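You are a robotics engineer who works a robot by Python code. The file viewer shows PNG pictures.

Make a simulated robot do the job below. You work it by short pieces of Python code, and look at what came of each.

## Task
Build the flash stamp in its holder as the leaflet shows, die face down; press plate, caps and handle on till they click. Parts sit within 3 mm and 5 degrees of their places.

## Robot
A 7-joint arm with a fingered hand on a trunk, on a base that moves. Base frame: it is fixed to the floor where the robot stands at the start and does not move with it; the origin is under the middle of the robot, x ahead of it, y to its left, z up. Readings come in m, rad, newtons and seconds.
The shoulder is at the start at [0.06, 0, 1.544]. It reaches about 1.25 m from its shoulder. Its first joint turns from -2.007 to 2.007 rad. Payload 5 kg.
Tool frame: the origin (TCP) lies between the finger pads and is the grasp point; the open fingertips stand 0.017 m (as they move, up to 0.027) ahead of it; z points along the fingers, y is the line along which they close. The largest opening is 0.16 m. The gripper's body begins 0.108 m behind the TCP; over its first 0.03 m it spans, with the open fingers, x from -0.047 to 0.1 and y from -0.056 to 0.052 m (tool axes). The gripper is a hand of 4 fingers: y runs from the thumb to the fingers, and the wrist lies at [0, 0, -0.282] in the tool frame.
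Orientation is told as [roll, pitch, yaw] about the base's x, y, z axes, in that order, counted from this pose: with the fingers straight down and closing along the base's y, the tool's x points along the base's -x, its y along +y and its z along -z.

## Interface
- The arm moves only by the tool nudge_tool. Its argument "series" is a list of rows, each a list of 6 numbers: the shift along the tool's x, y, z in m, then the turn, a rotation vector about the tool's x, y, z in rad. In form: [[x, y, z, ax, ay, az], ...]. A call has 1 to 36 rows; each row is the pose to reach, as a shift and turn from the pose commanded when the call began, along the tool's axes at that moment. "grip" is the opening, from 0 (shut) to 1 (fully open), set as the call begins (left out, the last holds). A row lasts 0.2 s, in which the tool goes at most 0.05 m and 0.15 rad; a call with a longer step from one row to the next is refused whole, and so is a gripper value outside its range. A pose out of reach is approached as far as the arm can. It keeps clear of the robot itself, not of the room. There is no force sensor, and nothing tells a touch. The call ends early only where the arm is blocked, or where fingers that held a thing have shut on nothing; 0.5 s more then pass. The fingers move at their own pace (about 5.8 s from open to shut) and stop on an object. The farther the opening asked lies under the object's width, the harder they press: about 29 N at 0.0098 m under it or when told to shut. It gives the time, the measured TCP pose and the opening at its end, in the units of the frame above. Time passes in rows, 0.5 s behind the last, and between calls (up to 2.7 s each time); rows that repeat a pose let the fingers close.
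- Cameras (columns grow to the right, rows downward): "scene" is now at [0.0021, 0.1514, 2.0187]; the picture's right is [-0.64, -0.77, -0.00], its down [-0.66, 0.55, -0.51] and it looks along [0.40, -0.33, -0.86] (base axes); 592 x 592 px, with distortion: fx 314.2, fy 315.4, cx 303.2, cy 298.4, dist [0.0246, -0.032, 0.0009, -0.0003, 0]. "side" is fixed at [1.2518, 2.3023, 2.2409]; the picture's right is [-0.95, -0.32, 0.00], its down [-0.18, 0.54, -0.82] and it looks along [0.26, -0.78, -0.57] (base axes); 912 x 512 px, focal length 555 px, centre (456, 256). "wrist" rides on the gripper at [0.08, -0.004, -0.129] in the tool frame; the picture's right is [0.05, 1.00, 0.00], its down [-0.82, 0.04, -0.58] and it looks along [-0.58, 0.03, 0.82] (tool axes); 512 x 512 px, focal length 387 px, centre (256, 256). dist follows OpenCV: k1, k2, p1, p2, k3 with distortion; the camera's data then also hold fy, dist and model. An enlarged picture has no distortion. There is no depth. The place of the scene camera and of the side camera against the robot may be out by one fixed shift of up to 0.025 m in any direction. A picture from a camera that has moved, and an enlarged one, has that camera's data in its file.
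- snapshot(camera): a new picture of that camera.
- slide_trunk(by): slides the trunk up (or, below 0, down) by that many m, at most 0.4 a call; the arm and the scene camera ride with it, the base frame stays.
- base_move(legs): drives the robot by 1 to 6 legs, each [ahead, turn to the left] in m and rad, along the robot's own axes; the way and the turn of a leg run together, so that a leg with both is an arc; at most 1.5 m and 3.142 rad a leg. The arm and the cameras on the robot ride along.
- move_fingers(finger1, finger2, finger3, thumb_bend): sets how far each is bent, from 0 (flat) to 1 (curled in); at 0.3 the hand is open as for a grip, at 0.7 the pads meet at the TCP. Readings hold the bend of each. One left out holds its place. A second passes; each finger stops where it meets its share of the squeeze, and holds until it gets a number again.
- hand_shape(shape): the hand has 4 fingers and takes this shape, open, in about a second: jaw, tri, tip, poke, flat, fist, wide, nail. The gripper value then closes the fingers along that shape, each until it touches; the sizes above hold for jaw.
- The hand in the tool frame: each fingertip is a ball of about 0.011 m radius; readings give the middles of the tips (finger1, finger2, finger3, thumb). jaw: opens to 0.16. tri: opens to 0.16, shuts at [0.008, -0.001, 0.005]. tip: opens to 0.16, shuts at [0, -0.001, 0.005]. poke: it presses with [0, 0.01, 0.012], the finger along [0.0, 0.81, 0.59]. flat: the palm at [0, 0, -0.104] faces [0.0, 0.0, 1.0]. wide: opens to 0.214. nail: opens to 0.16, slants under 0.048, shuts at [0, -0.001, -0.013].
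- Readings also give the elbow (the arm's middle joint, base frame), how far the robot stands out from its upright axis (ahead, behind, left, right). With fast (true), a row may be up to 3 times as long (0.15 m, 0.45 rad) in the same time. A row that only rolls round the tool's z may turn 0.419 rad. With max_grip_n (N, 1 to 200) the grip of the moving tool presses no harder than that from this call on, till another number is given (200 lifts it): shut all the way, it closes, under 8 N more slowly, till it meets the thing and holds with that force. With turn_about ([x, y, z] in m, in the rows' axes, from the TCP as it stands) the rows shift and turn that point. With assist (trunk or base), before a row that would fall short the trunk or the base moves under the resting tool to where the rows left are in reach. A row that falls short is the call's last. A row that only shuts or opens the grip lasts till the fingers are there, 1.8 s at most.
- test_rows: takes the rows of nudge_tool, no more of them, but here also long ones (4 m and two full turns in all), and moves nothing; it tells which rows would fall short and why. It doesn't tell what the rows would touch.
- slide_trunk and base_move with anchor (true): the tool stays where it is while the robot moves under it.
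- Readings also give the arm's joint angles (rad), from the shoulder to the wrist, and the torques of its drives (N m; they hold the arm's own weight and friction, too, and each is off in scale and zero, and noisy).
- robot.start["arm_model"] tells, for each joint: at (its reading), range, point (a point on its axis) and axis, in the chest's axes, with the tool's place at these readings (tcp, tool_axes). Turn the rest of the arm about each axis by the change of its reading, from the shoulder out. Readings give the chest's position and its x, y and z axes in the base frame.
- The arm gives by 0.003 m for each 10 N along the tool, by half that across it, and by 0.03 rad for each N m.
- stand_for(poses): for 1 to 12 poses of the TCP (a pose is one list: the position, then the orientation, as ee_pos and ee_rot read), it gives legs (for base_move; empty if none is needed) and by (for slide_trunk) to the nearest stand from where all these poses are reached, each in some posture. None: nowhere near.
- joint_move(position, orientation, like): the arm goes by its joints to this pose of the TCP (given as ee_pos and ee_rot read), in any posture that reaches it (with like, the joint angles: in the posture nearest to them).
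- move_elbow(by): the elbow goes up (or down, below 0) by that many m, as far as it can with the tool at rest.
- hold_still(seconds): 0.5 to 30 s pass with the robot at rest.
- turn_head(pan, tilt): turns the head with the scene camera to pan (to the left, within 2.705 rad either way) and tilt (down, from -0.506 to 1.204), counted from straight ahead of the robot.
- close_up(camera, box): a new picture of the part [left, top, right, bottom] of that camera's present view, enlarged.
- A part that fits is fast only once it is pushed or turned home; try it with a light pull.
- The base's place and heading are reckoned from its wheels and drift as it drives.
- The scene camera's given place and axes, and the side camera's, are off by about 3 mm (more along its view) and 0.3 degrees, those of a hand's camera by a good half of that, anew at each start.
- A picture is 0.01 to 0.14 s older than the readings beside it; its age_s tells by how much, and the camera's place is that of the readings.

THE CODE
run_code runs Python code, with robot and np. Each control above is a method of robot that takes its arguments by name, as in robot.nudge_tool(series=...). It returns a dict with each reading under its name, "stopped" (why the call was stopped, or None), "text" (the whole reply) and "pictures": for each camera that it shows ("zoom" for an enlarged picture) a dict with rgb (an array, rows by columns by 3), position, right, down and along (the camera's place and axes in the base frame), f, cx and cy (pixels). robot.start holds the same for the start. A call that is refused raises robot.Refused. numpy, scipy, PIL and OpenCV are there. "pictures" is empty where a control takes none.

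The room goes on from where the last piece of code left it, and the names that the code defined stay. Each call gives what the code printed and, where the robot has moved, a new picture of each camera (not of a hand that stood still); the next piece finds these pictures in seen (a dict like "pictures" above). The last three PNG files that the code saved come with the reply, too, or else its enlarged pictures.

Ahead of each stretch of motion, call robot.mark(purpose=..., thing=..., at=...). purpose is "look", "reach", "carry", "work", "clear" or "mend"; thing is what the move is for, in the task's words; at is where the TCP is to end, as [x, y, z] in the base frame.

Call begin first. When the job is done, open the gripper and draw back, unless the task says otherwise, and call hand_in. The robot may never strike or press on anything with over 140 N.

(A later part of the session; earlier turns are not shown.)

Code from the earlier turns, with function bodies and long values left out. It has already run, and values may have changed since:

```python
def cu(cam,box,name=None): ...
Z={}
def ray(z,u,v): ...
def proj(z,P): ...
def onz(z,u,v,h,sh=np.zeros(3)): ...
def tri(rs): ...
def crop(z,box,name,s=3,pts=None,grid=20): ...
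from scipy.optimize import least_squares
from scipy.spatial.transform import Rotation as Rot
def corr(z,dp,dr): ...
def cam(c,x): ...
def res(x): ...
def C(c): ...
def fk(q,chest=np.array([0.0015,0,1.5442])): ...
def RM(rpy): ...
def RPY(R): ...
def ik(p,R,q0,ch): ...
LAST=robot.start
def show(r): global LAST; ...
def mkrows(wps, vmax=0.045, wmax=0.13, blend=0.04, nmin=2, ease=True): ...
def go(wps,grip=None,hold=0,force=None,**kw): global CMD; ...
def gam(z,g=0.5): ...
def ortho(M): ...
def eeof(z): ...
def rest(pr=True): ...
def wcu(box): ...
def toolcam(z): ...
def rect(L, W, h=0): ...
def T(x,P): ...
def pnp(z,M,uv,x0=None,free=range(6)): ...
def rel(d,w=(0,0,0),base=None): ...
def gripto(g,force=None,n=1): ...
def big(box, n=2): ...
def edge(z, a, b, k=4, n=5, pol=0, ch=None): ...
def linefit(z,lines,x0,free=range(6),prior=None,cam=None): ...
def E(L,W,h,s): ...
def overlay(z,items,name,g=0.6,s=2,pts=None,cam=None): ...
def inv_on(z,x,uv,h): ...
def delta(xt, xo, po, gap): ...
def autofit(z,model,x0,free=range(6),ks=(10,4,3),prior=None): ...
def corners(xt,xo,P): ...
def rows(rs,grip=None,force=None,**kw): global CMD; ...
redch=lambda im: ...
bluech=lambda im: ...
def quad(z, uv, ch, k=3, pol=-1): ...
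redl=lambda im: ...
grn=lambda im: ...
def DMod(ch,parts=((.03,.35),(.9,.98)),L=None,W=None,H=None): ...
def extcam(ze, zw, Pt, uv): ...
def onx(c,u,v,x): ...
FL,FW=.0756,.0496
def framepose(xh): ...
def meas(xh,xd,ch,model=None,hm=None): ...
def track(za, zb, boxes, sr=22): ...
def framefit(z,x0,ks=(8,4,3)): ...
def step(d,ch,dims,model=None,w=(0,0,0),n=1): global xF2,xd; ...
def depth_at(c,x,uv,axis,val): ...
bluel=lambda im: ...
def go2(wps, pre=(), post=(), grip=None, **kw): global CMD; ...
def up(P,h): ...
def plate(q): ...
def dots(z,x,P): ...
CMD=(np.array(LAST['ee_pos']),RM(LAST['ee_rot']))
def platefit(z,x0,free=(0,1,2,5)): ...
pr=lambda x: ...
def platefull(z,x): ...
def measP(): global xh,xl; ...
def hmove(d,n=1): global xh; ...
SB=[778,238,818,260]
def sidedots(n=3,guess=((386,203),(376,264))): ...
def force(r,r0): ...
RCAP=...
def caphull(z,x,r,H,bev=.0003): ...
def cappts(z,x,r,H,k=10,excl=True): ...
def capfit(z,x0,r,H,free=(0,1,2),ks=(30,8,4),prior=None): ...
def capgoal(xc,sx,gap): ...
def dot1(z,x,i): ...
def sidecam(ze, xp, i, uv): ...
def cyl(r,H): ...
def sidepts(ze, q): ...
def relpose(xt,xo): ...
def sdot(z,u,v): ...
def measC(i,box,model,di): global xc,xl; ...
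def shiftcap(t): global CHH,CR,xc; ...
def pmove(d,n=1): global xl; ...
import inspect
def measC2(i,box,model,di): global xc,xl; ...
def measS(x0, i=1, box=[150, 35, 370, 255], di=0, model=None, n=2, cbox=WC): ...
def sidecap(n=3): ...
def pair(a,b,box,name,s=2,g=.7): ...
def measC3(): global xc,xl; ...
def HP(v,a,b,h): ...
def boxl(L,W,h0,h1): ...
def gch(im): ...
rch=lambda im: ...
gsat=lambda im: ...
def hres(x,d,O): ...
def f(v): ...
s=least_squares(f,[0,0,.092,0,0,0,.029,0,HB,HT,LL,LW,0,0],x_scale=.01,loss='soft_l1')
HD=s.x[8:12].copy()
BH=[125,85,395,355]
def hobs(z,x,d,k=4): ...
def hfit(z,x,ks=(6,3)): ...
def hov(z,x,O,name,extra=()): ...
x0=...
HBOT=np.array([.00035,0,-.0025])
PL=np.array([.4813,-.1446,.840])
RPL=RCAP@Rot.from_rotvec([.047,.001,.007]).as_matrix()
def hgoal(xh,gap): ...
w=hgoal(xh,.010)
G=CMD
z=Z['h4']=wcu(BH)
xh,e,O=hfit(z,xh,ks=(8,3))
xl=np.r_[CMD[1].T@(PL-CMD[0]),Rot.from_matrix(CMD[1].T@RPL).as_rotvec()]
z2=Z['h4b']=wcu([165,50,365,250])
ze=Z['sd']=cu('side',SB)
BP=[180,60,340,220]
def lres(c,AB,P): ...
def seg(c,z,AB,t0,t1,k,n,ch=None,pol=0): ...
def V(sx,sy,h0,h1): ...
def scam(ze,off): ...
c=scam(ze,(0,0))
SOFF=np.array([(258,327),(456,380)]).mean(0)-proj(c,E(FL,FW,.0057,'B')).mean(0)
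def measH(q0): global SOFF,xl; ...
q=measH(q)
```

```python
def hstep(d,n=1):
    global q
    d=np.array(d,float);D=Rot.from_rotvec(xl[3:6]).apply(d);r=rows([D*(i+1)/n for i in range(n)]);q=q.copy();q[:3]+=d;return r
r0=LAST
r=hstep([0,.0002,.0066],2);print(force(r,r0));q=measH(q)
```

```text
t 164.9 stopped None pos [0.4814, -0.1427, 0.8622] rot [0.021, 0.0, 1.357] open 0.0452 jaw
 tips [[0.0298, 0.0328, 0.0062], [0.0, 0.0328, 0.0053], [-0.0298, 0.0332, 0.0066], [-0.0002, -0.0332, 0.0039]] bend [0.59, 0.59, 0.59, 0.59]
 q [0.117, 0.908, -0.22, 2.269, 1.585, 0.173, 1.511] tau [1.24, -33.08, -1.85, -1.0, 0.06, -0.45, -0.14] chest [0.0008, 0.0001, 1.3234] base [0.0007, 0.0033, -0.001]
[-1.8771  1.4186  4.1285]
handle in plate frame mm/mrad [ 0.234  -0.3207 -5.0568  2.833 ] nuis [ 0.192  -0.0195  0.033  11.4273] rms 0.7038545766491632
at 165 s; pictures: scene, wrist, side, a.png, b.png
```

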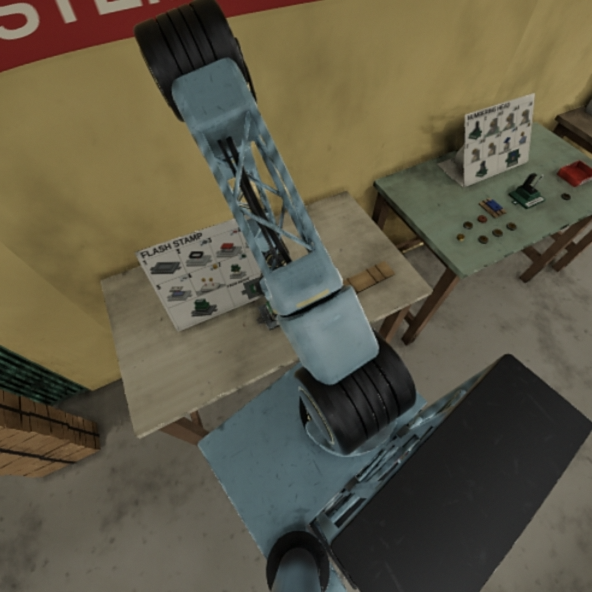

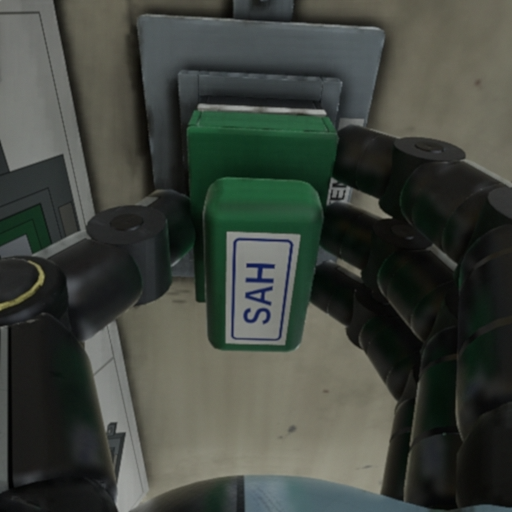

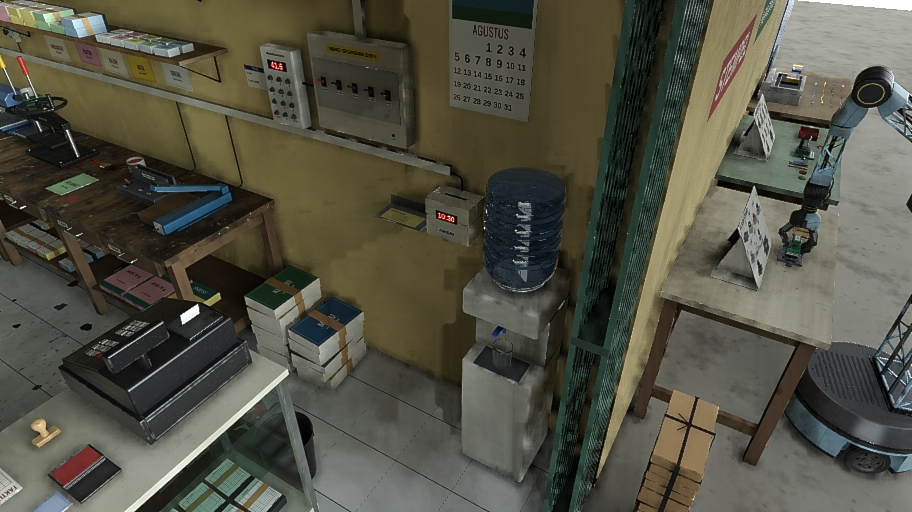

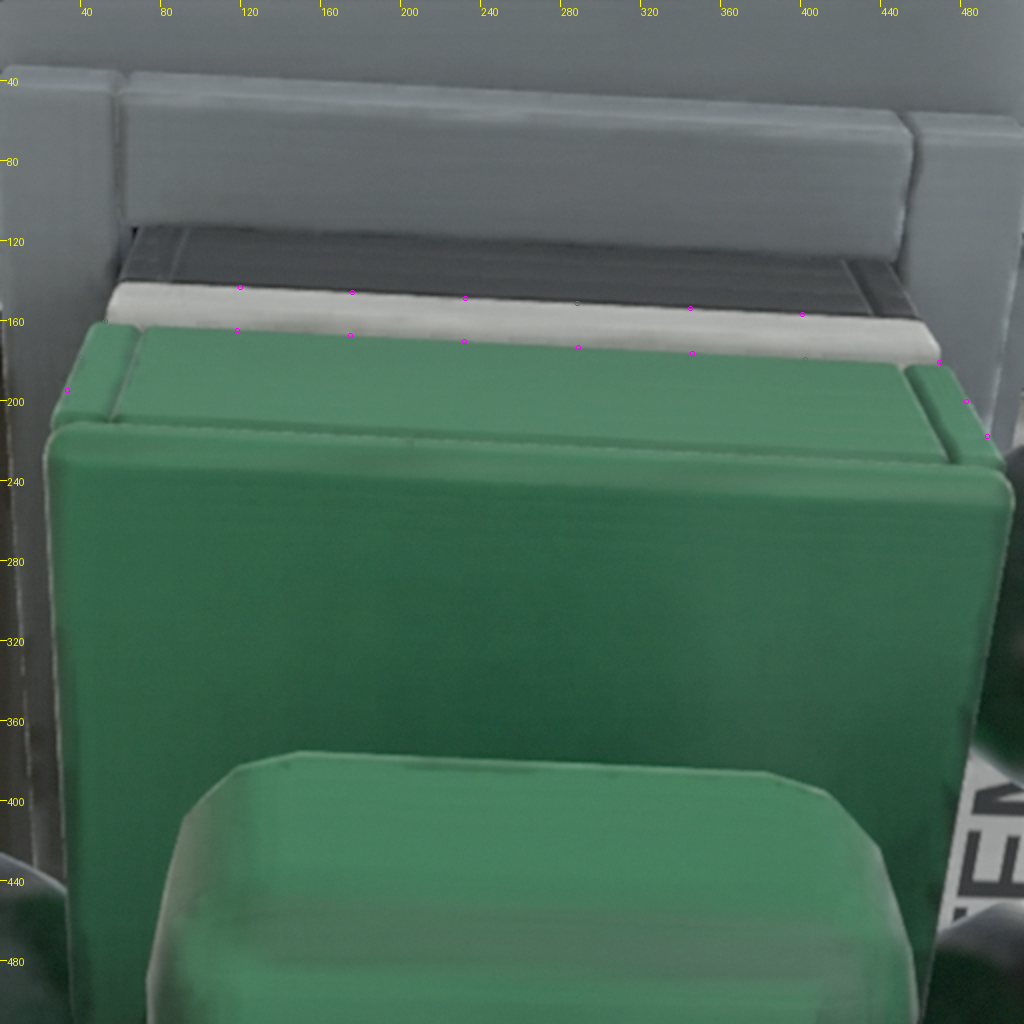

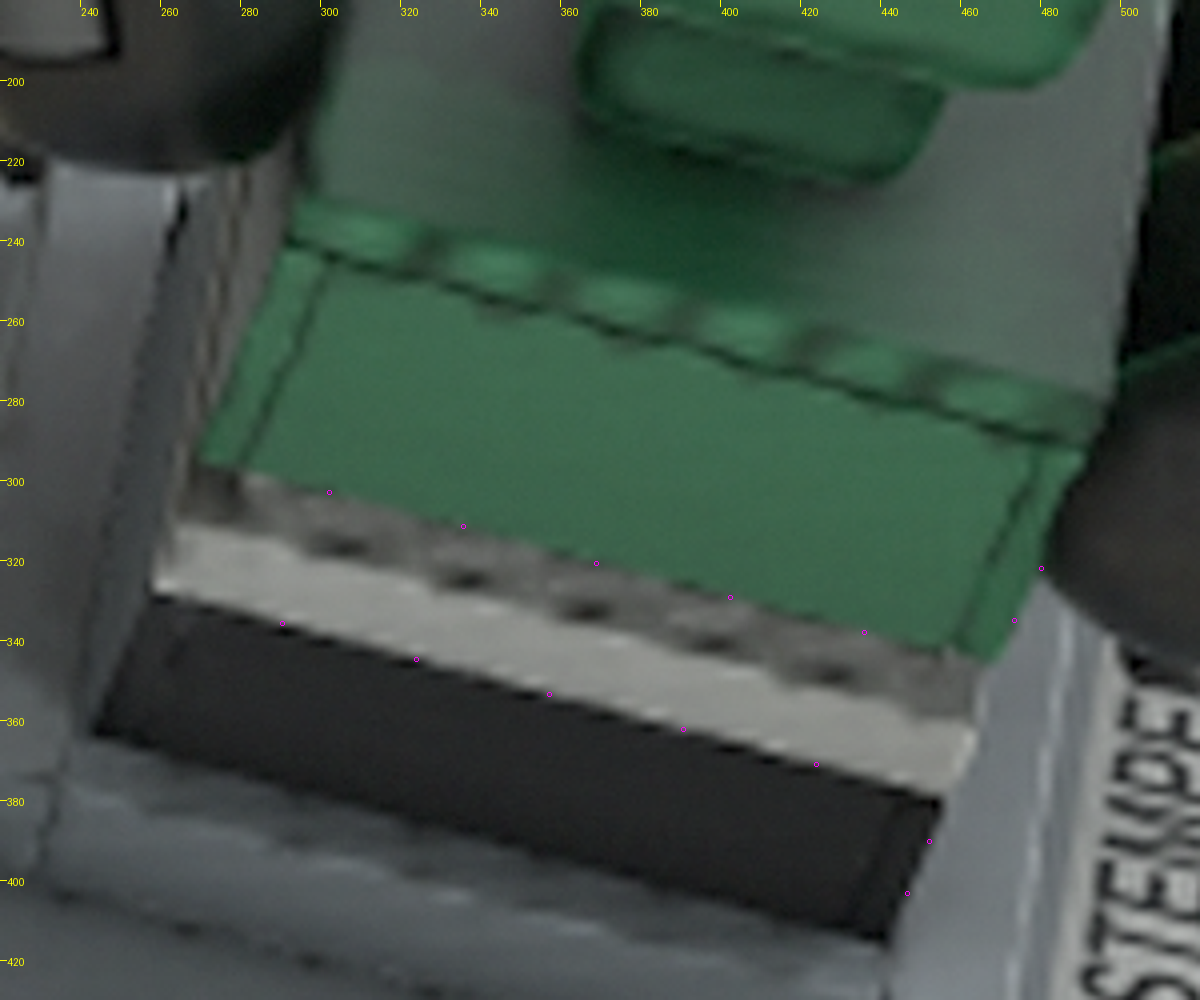

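```python
src=inspect.getsource(measH).replace("(cw,z,T(p,E(FL,FW,.0004,'L')),.008,.02,1,None,1),(cw,z,T(p,E(FL,FW,.0004,'R')),.008,.02,1,None,1)","(cw,z,T(p,V(1,-1,.001,.0052)),0,1,1,None,1),(cw,z,T(p,V(1,1,.001,.0052)),0,1,1,None,1)").replace('def measH(','def measH2(')
exec(src);q=measH2(q)
r0=LAST
r=hstep([-.0001,.0004,.0042],3);print(force(r,r0));q=measH2(q)
```

```text
handle in plate frame mm/mrad [ 0.2347 -0.3331 -5.1052  2.7701] nuis [ 0.186  -0.033   0.0265 11.5506] rms 0.3038112859771493
t 165.8 stopped None pos [0.4818, -0.1404, 0.8584] rot [0.021, 0.0, 1.357] open 0.0452 jaw
 tips [[0.0298, 0.0328, 0.0062], [0.0, 0.0328, 0.0053], [-0.0298, 0.0332, 0.0066], [-0.0002, -0.0332, 0.0039]] bend [0.59, 0.59, 0.59, 0.59]
 q [0.117, 0.915, -0.216, 2.269, 1.621, 0.169, 1.48] tau [1.09, -34.36, -1.99, -1.71, 0.07, -0.31, -0.15] chest [0.0008, 0.0001, 1.3234] base [0.0007, 0.0033, -0.001]
[ 0.9067 -0.0669  2.0038]
handle in plate frame mm/mrad [-0.6259  0.3036 -1.7636  1.9373] nuis [ 0.2157 -0.0489 -0.2079 12.7726] rms 0.2886666425689384
at 166 s; pictures: scene, wrist, side, a.png, b.png
```

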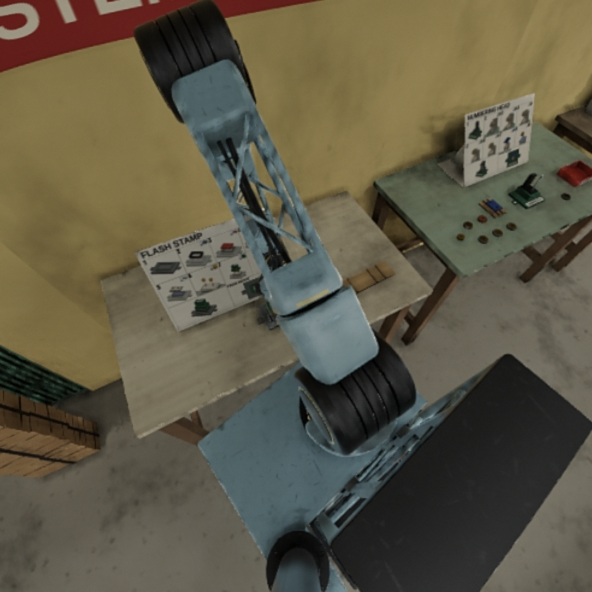

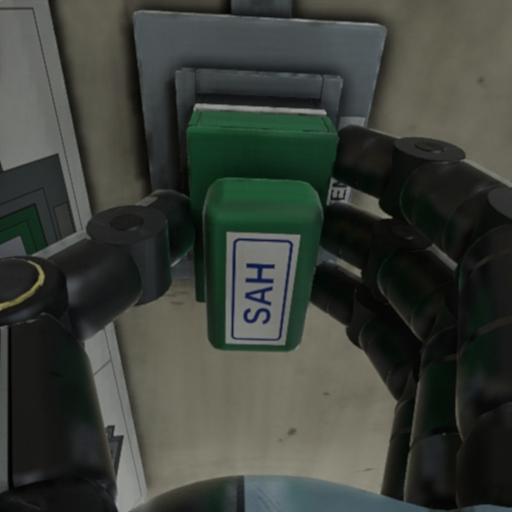

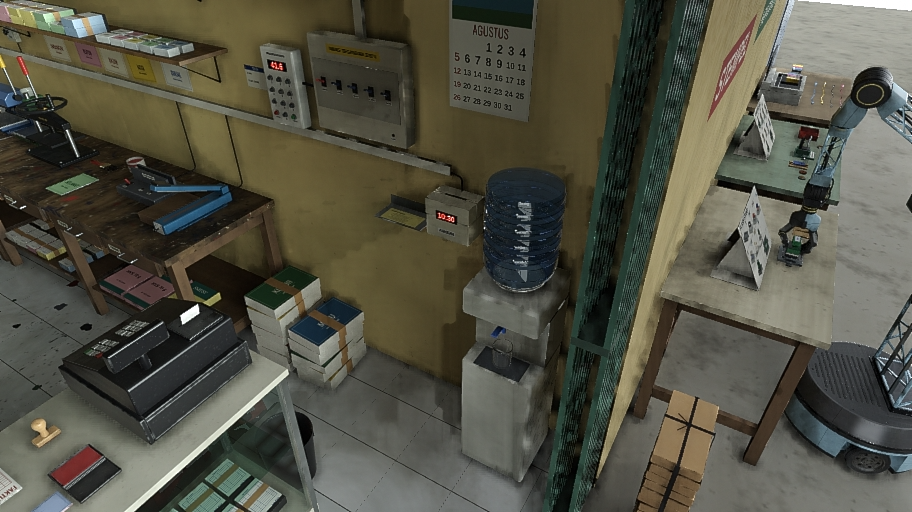

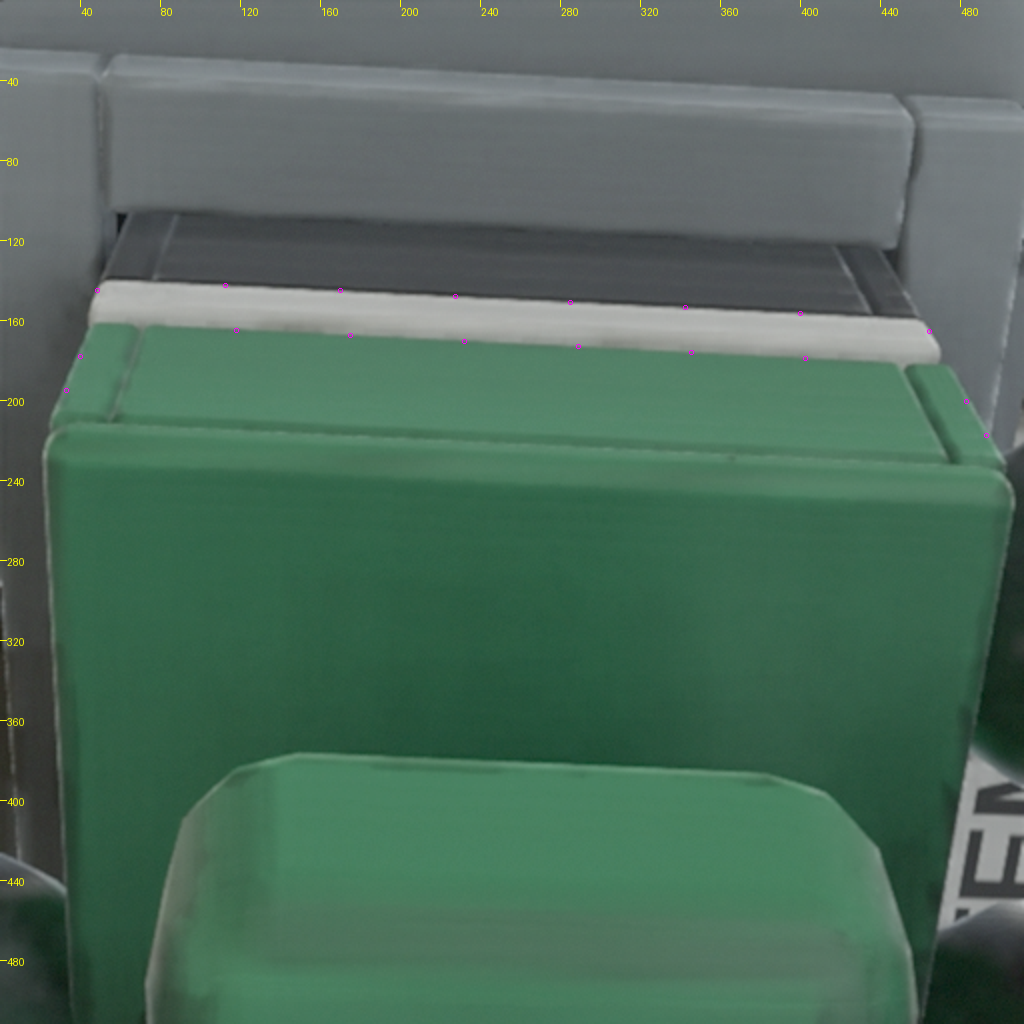

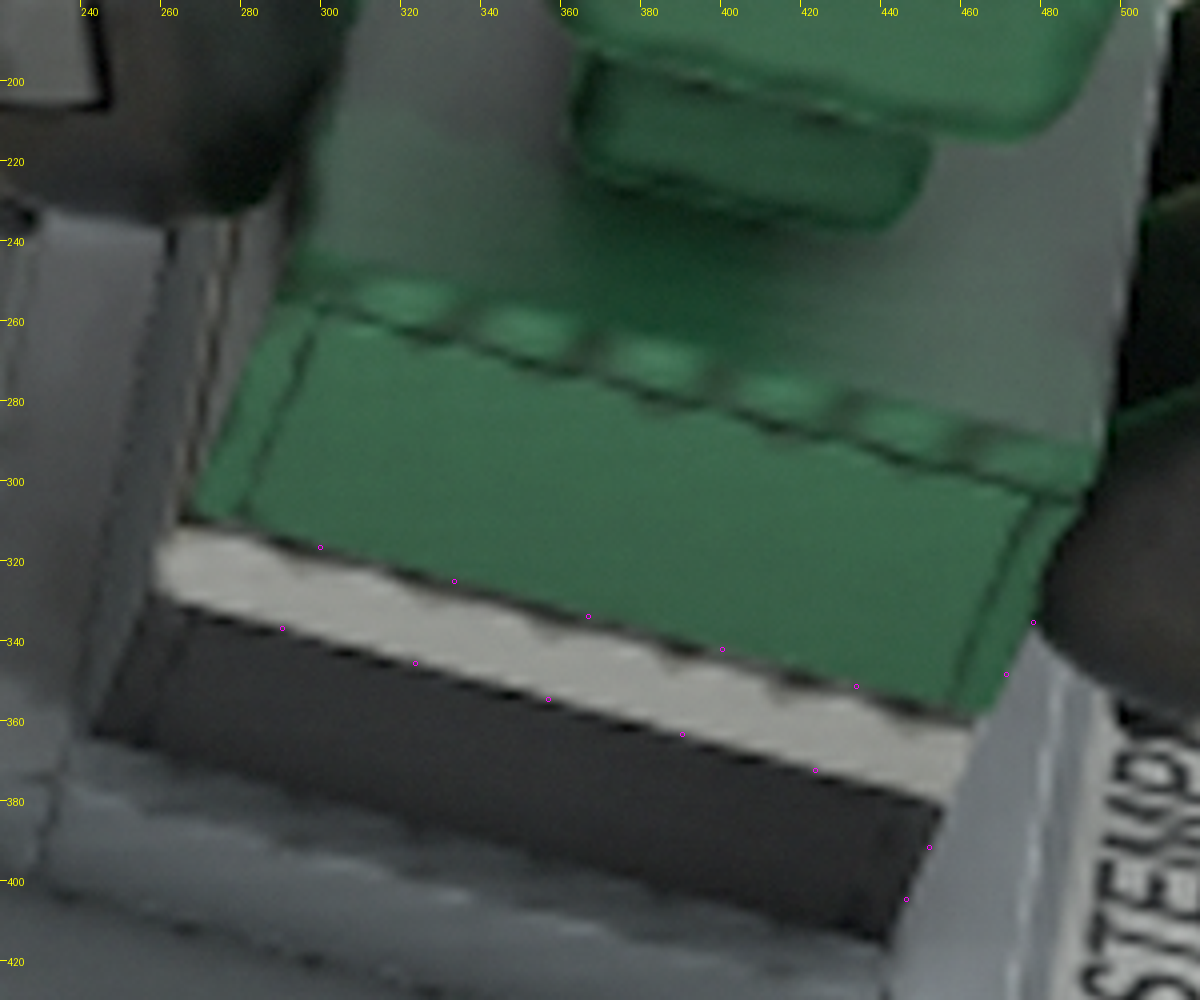

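```python
C_hs=CMD
robot.mark(purpose='work',thing='handle',at=list(CMD[0]-[0,0,.002]))
r0=LAST;qq=q.copy()
r=hstep([.0007,-.0002,.008],3);print(force(r,r0));q=qq;q[2]=-.001
z=wcu(BH);xh,e,O=hfit(z,xh,ks=(8,3));print(xh*1000,e)
q=measH2(q)
```

```text
t 166.7 stopped None pos [0.4812, -0.141, 0.8558] rot [0.015, -0.002, 1.356] open 0.0459 jaw
 tips [[0.0298, 0.0328, 0.0062], [0.0, 0.0328, 0.0053], [-0.0298, 0.0332, 0.0066], [0.0, -0.0337, 0.0034]] bend [0.59, 0.59, 0.59, 0.59]
 q [0.117, 0.922, -0.22, 2.265, 1.663, 0.176, 1.438] tau [5.22, -27.68, -4.25, -0.97, 0.28, -1.72, 0.02] chest [-0.0013, 0.0006, 1.3232] base [0.0007, 0.0033, -0.001]
[ -2.0699  -6.0123 -14.1724]
[ 1.2302 -0.6081 20.5176 15.8005 -0.2959 -3.1784] 0.5279893390883319
handle in plate frame mm/mrad [-0.0758 -0.0168 -0.7426  1.4726] nuis [ 0.2497  0.0314 -0.5337 12.6718] rms 0.3313267979044836
at 167 s; pictures: scene, wrist, side, a.png, b.png
```

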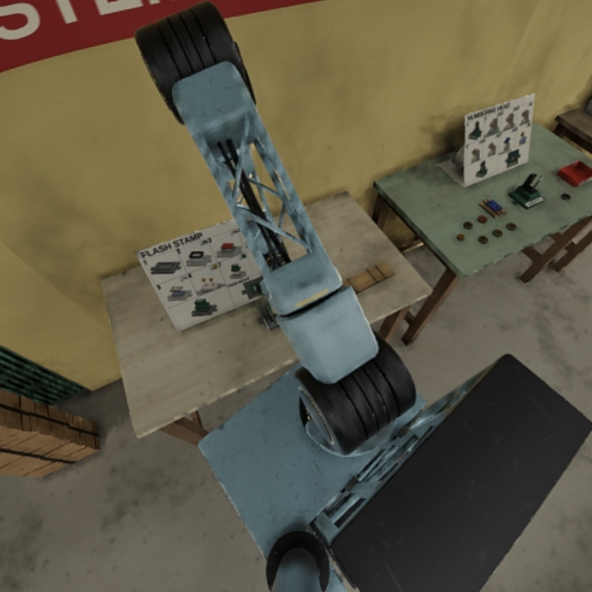

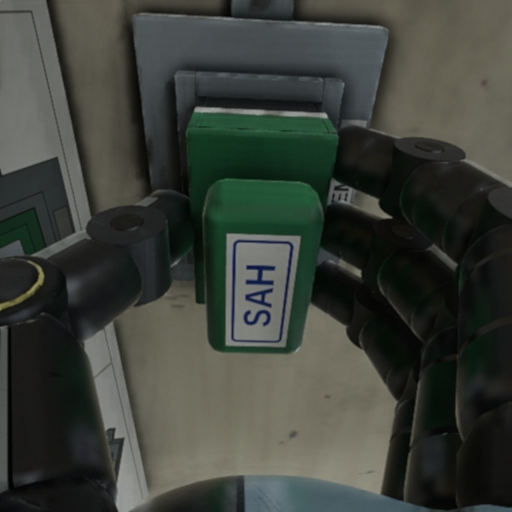

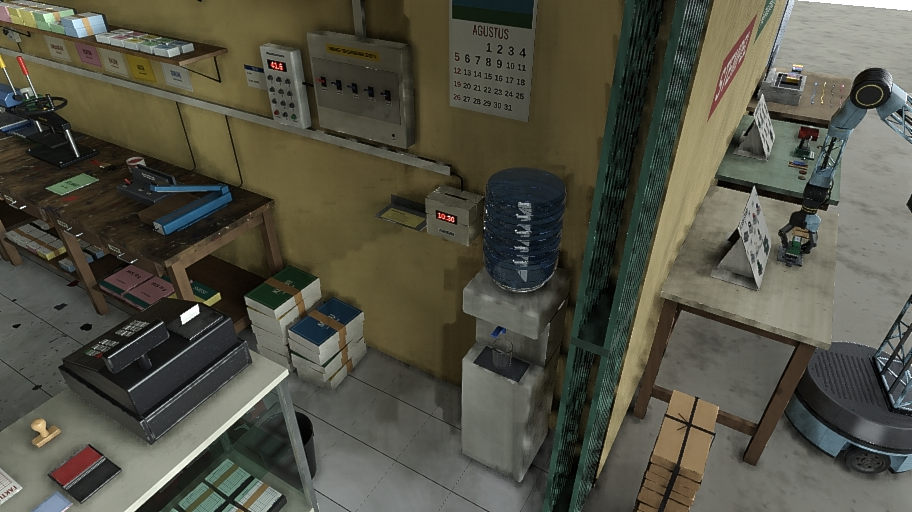

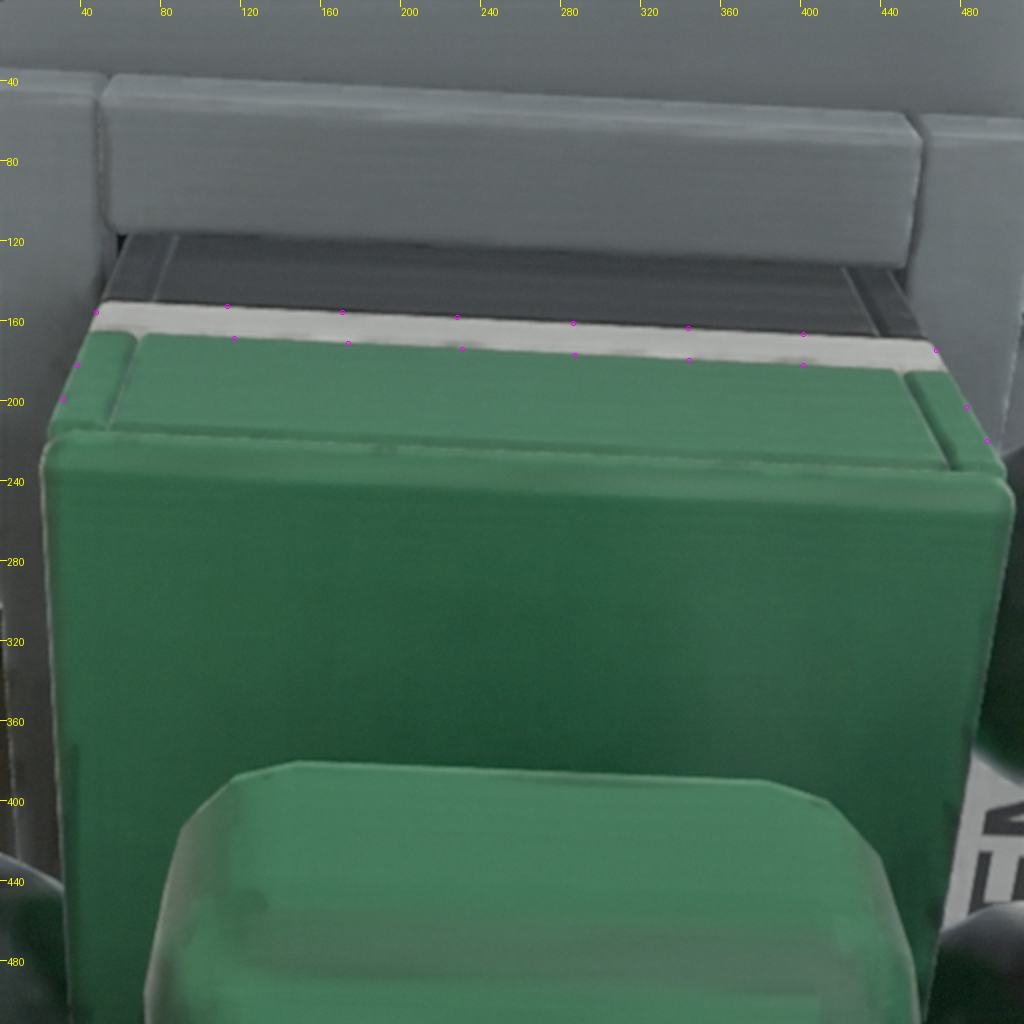

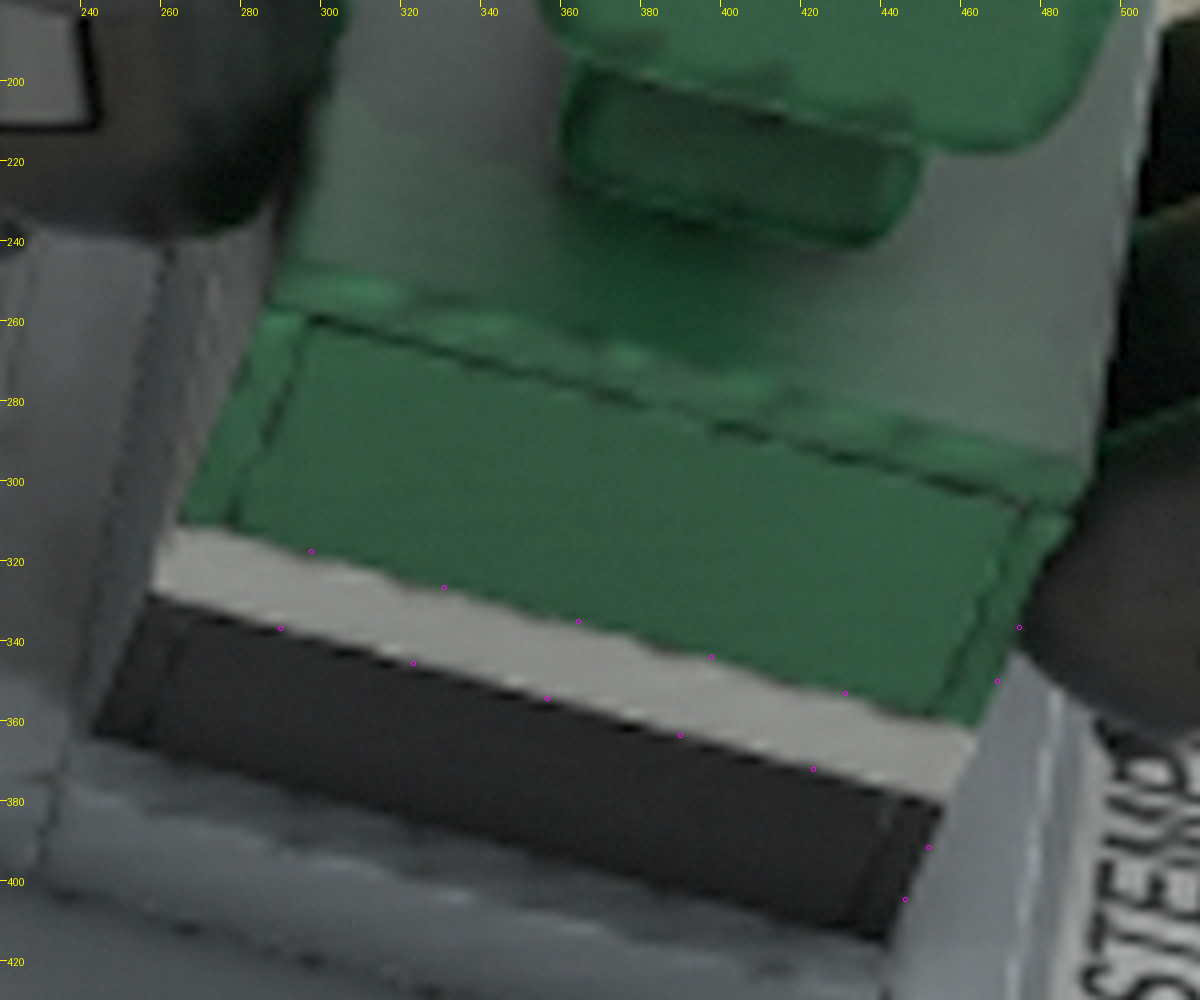

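```python
qq=q.copy()
r=hstep([-.0007,0,.006],2);print(force(r,r0));q=qq
z=wcu(BH);xh,e,O=hfit(z,xh,ks=(8,3));print(xh*1000,e)
q=measH2(q);ze0=cu('side',SB);zw0=wcu(BP)
C_hb=(C_hs[0]+C_hs[1]@np.array([.0004,-.0002,0]),C_hs[1])
r=rows([CMD[1].T@(C_hb[0]+[0,0,h]-CMD[0]) for h in(-.007,-.001,.002,.0045)]);print(force(r,r0))
ze1=cu('side',SB);zw1=wcu(BP)
pair(ze0,ze1,(220,160,520,450),'b.png');pair(zw0,zw1,(0,0,512,300),'a.png',s=1)
```

```text
t 167.4 stopped None pos [0.4796, -0.1399, 0.8545] rot [0.007, 0.0, 1.355] open 0.0463 jaw
 tips [[0.0302, 0.0321, 0.0059], [0.0003, 0.0322, 0.0051], [-0.0304, 0.0319, 0.0056], [0.0, -0.0337, 0.0034]] bend [0.59, 0.59, 0.59, 0.58]
 q [0.103, 0.925, -0.234, 2.269, 1.728, 0.188, 1.379] tau [2.49, -19.0, -0.84, 0.24, 0.2, -0.87, -0.05] chest [-0.001, 0.0003, 1.323] base [0.0007, 0.0033, -0.001]
[ -2.1547  -2.0415 -33.3207]
[ 1.329  -0.8329 19.6955 10.212   0.9327 -2.6691] 0.5353503713591635
handle in plate frame mm/mrad [-0.1081 -0.0185 -0.6759  1.2038] nuis [ 0.2468  0.0132 -0.5175 12.9185] rms 0.30161850472889257
t 168.5 stopped None pos [0.4797, -0.1423, 0.8618] rot [0.014, 0.0, 1.352] open 0.0459 jaw
 tips [[0.0304, 0.0332, 0.0057], [0.0002, 0.033, 0.0058], [-0.03, 0.0325, 0.0065], [0.0, -0.0337, 0.0034]] bend [0.59, 0.59, 0.59, 0.58]
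 q [0.124, 0.904, -0.211, 2.276, 1.648, 0.166, 1.452] tau [1.39, -33.15, -1.74, -1.96, 0.15, -0.46, -0.14] chest [0.0009, -0.0007, 1.3238] base [0.0007, 0.0033, -0.001]
[ 0.3856 -0.3463 -3.3032]
at 169 s; pictures: scene, wrist, side, b.png, a.png
```

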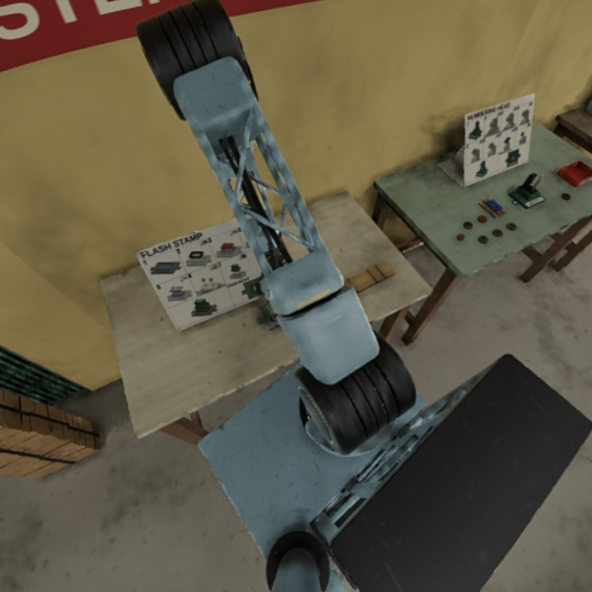

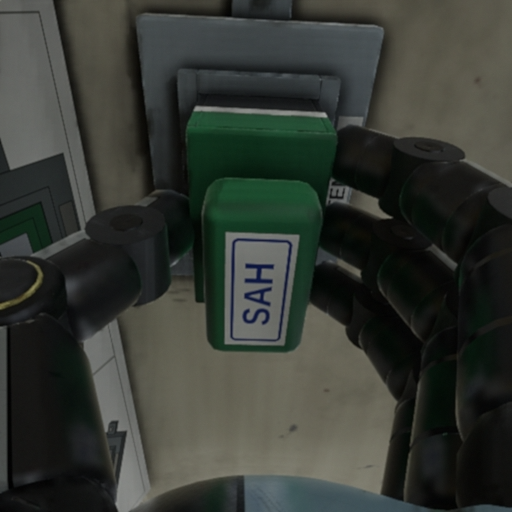

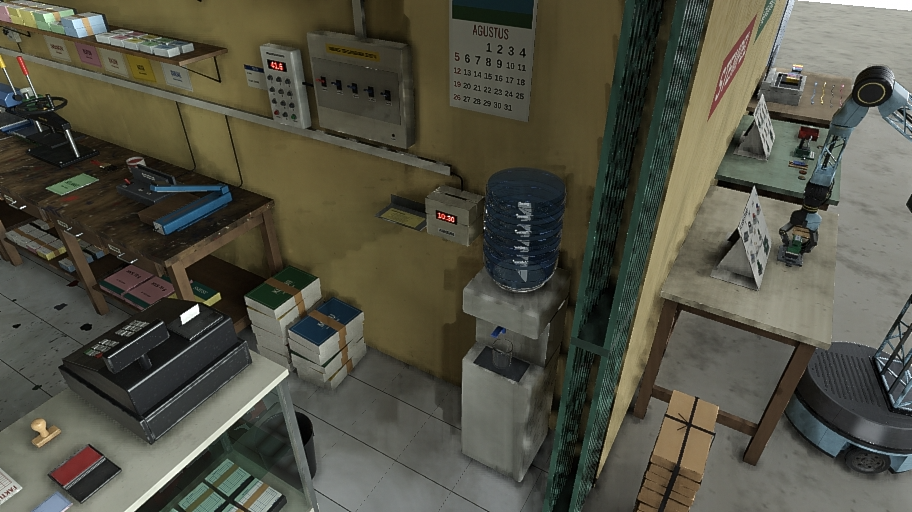

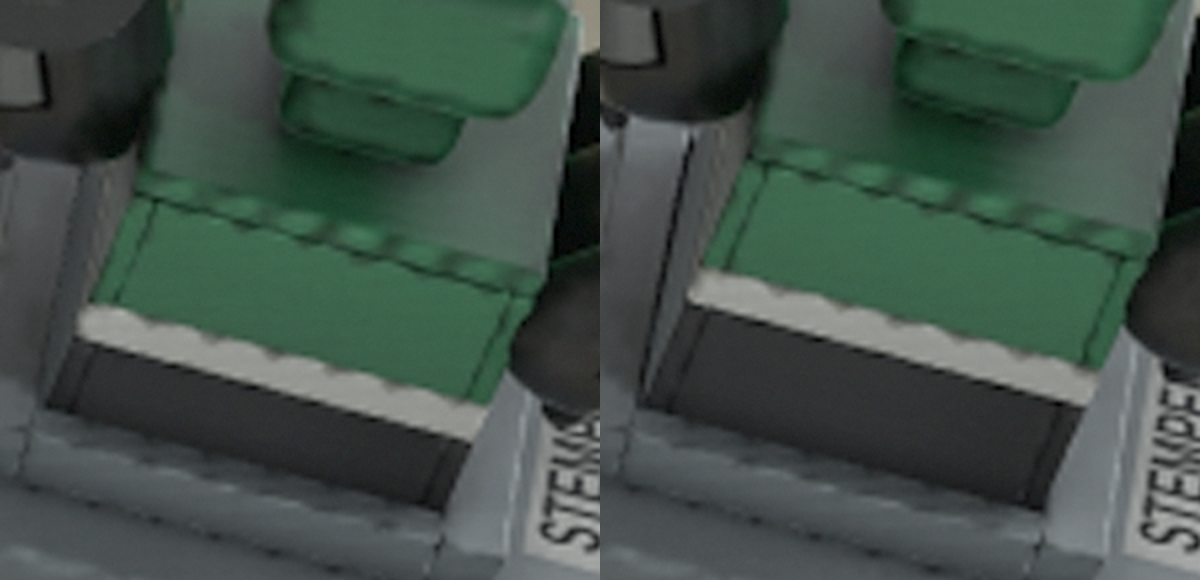

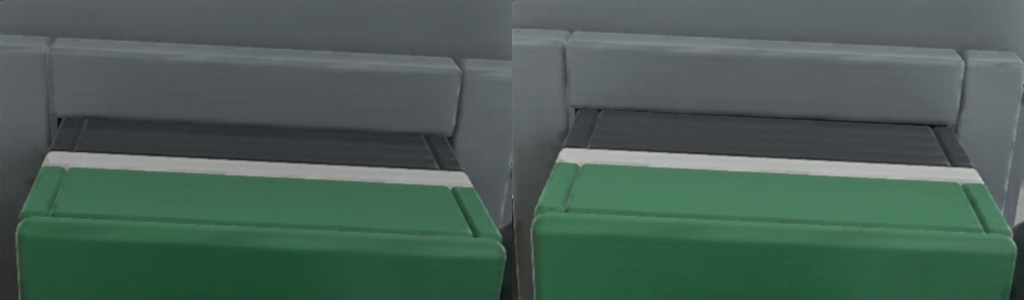

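```python
za=wcu([175,70,255,150]);zb=wcu([275,70,355,150]);pair(za,zb,(0,0,512,400),'a.png',s=1,g=.55)
ze=cu('side',[785,250,801,259]);overlay(ze,[],'b.png',g=.55,s=1)
print([ (k,globals()[k]) for k in ('FH','FL','FW') if k in globals()])
```

```text
[('FH', 0.019), ('FL', 0.0756), ('FW', 0.0496)]
at 169 s; pictures: a.png, b.png
```

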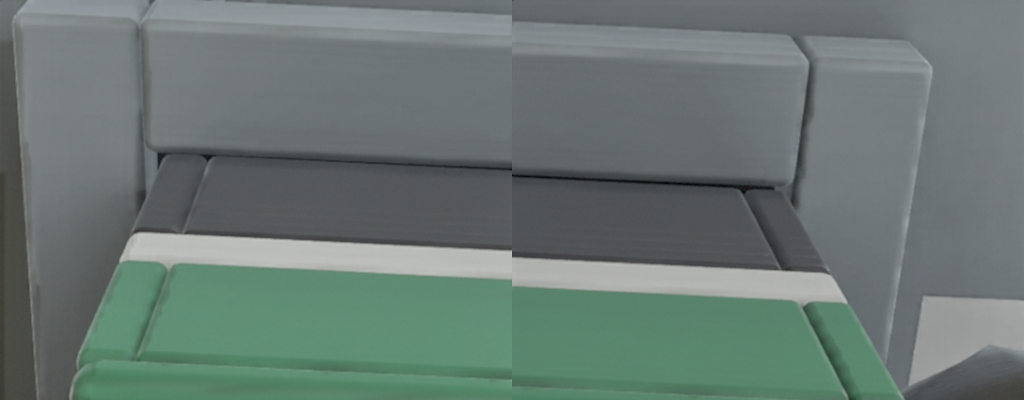

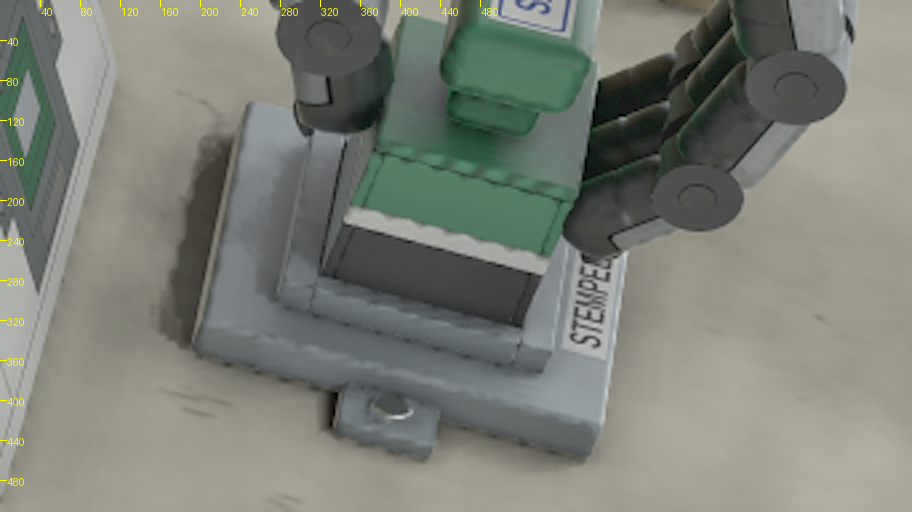

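```python
robot.mark(purpose='carry',thing='flash stamp',at=list(CMD[0]-[0,0,.0068]))
r1=LAST;qq=q.copy()
D=Rot.from_rotvec(xl[3:6]).apply(np.array([[.0003,-.0002,.0025],[.0005,-.0003,.005],[.0006,-.0003,.0072]]))
r=rows(list(D));print(force(r,r0))
q=measH2(q)
ze1=cu('side',SB);zw1=wcu(BP)
pair(ze0,ze1,(220,160,520,450),'b.png');pair(zw0,zw1,(0,0,512,300),'a.png',s=1)
```

```text
t 169.5 stopped None pos [0.4812, -0.1422, 0.8565] rot [0.015, -0.001, 1.355] open 0.0459 jaw
 tips [[0.0304, 0.0332, 0.0057], [0.0002, 0.033, 0.0058], [-0.03, 0.0325, 0.0065], [0.0, -0.0337, 0.0034]] bend [0.59, 0.59, 0.59, 0.58]
 q [0.119, 0.918, -0.218, 2.269, 1.686, 0.175, 1.414] tau [2.87, -32.29, -3.43, -1.45, 0.22, -1.37, -0.05] chest [0.0007, -0.0005, 1.324] base [0.0007, 0.0033, -0.001]
[-0.9902 -3.0721 -4.2069]
handle in plate frame mm/mrad [-0.0729  0.0011 -0.8205  1.816 ] nuis [ 0.4971  0.0624 -3.1201 10.1805] rms 0.4084864059289571
at 170 s; pictures: scene, wrist, side, b.png, a.png
```

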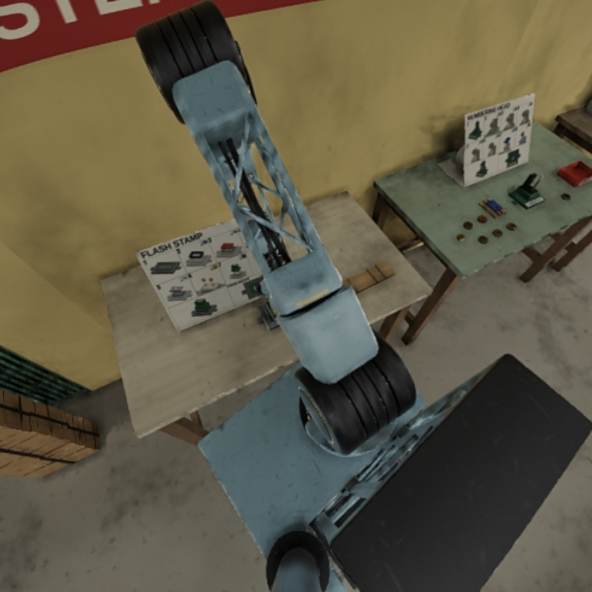

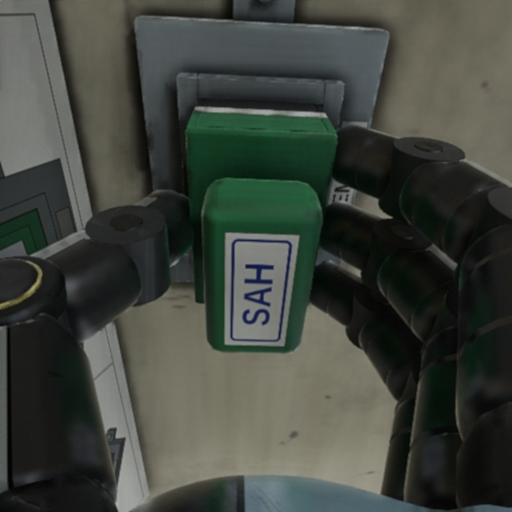

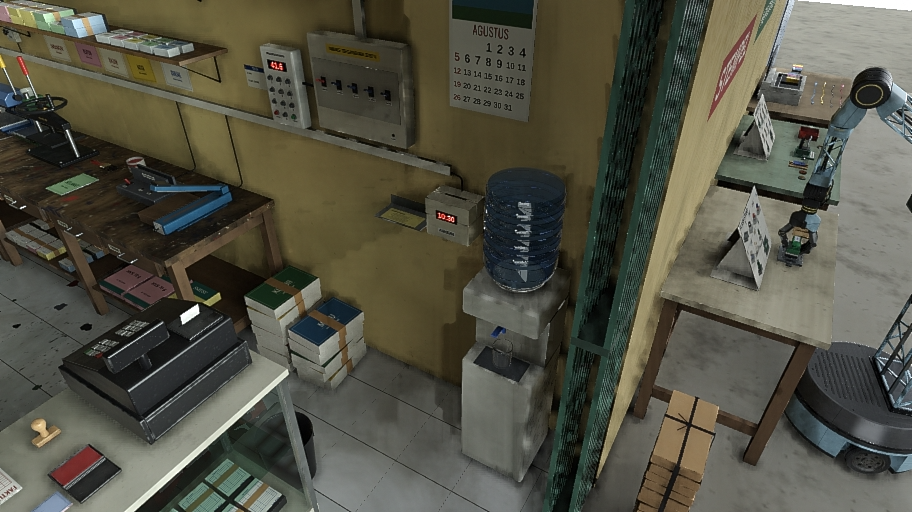

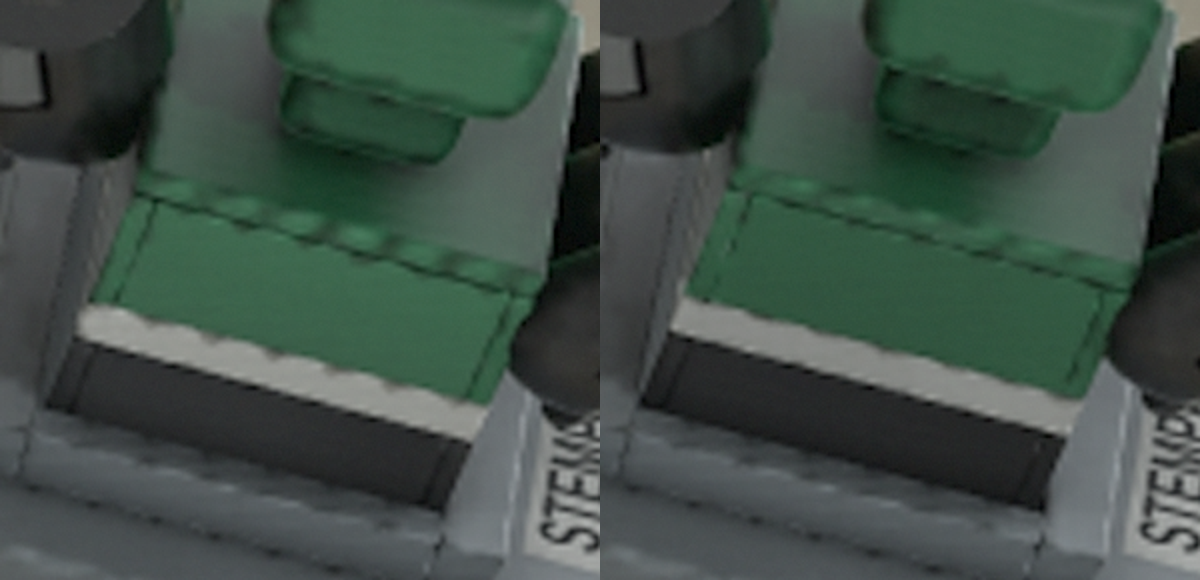

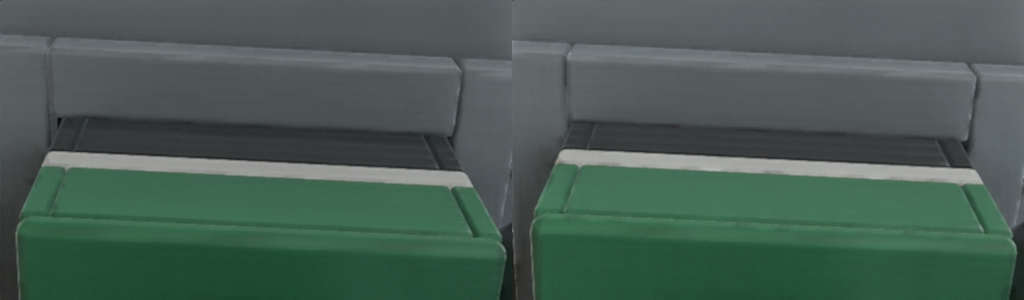

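```python
G=CMD;END=(G[0]+[-.04,-.06,.17],G[1])
robot.mark(purpose='clear',thing='handle',at=list(END[0]))
r=gripto(0.42)
r=go2([up(G,.10),END],pre=[up(G,.012)],blend=.03)
ze=cu('side',[776,234,816,268]);overlay(ze,[],'a.png',g=.7,s=1)
ze1=cu('side',SB);pair(Z['side_ref'],ze1,(200,130,540,470),'b.png')
zs=cu('scene',[250,280,310,340]);overlay(zs,[],'c.png',g=.7)
```

```text
t 170.9 stopped None pos [0.4814, -0.1438, 0.8551] rot [0.013, 0.0, 1.356] open 0.0673 jaw
 tips [[0.0308, 0.0447, 0.0059], [-0.0001, 0.043, 0.0058], [-0.0299, 0.0443, 0.0052], [-0.0006, -0.0461, 0.0033]] bend [0.53, 0.54, 0.53, 0.52]
 q [0.119, 0.922, -0.22, 2.267, 1.689, 0.175, 1.412] tau [1.39, -33.09, -3.03, -2.27, 0.23, -0.43, -0.14] chest [0.0007, -0.0007, 1.3238] base [0.0007, 0.0033, -0.001]
t 172.8 stopped None pos [0.4409, -0.2036, 1.0263] rot [0.013, -0.001, 1.356] open 0.0674 jaw
 tips [[0.0308, 0.0447, 0.0059], [-0.0001, 0.043, 0.0058], [-0.0299, 0.0443, 0.0052], [-0.0006, -0.0461, 0.0033]] bend [0.53, 0.54, 0.53, 0.52]
 q [-0.101, 0.611, -0.668, 2.386, 0.962, 0.447, 1.967] tau [1.02, -26.99, -5.22, -5.24, 0.28, -0.2, 0.09] chest [0.0008, -0.0007, 1.3241] base [0.0007, 0.0033, -0.001]
 rows 7 err [-0.0003 -0.0001  0.0015]
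at 173 s; pictures: scene, wrist, side, a.png, b.png, c.png
```

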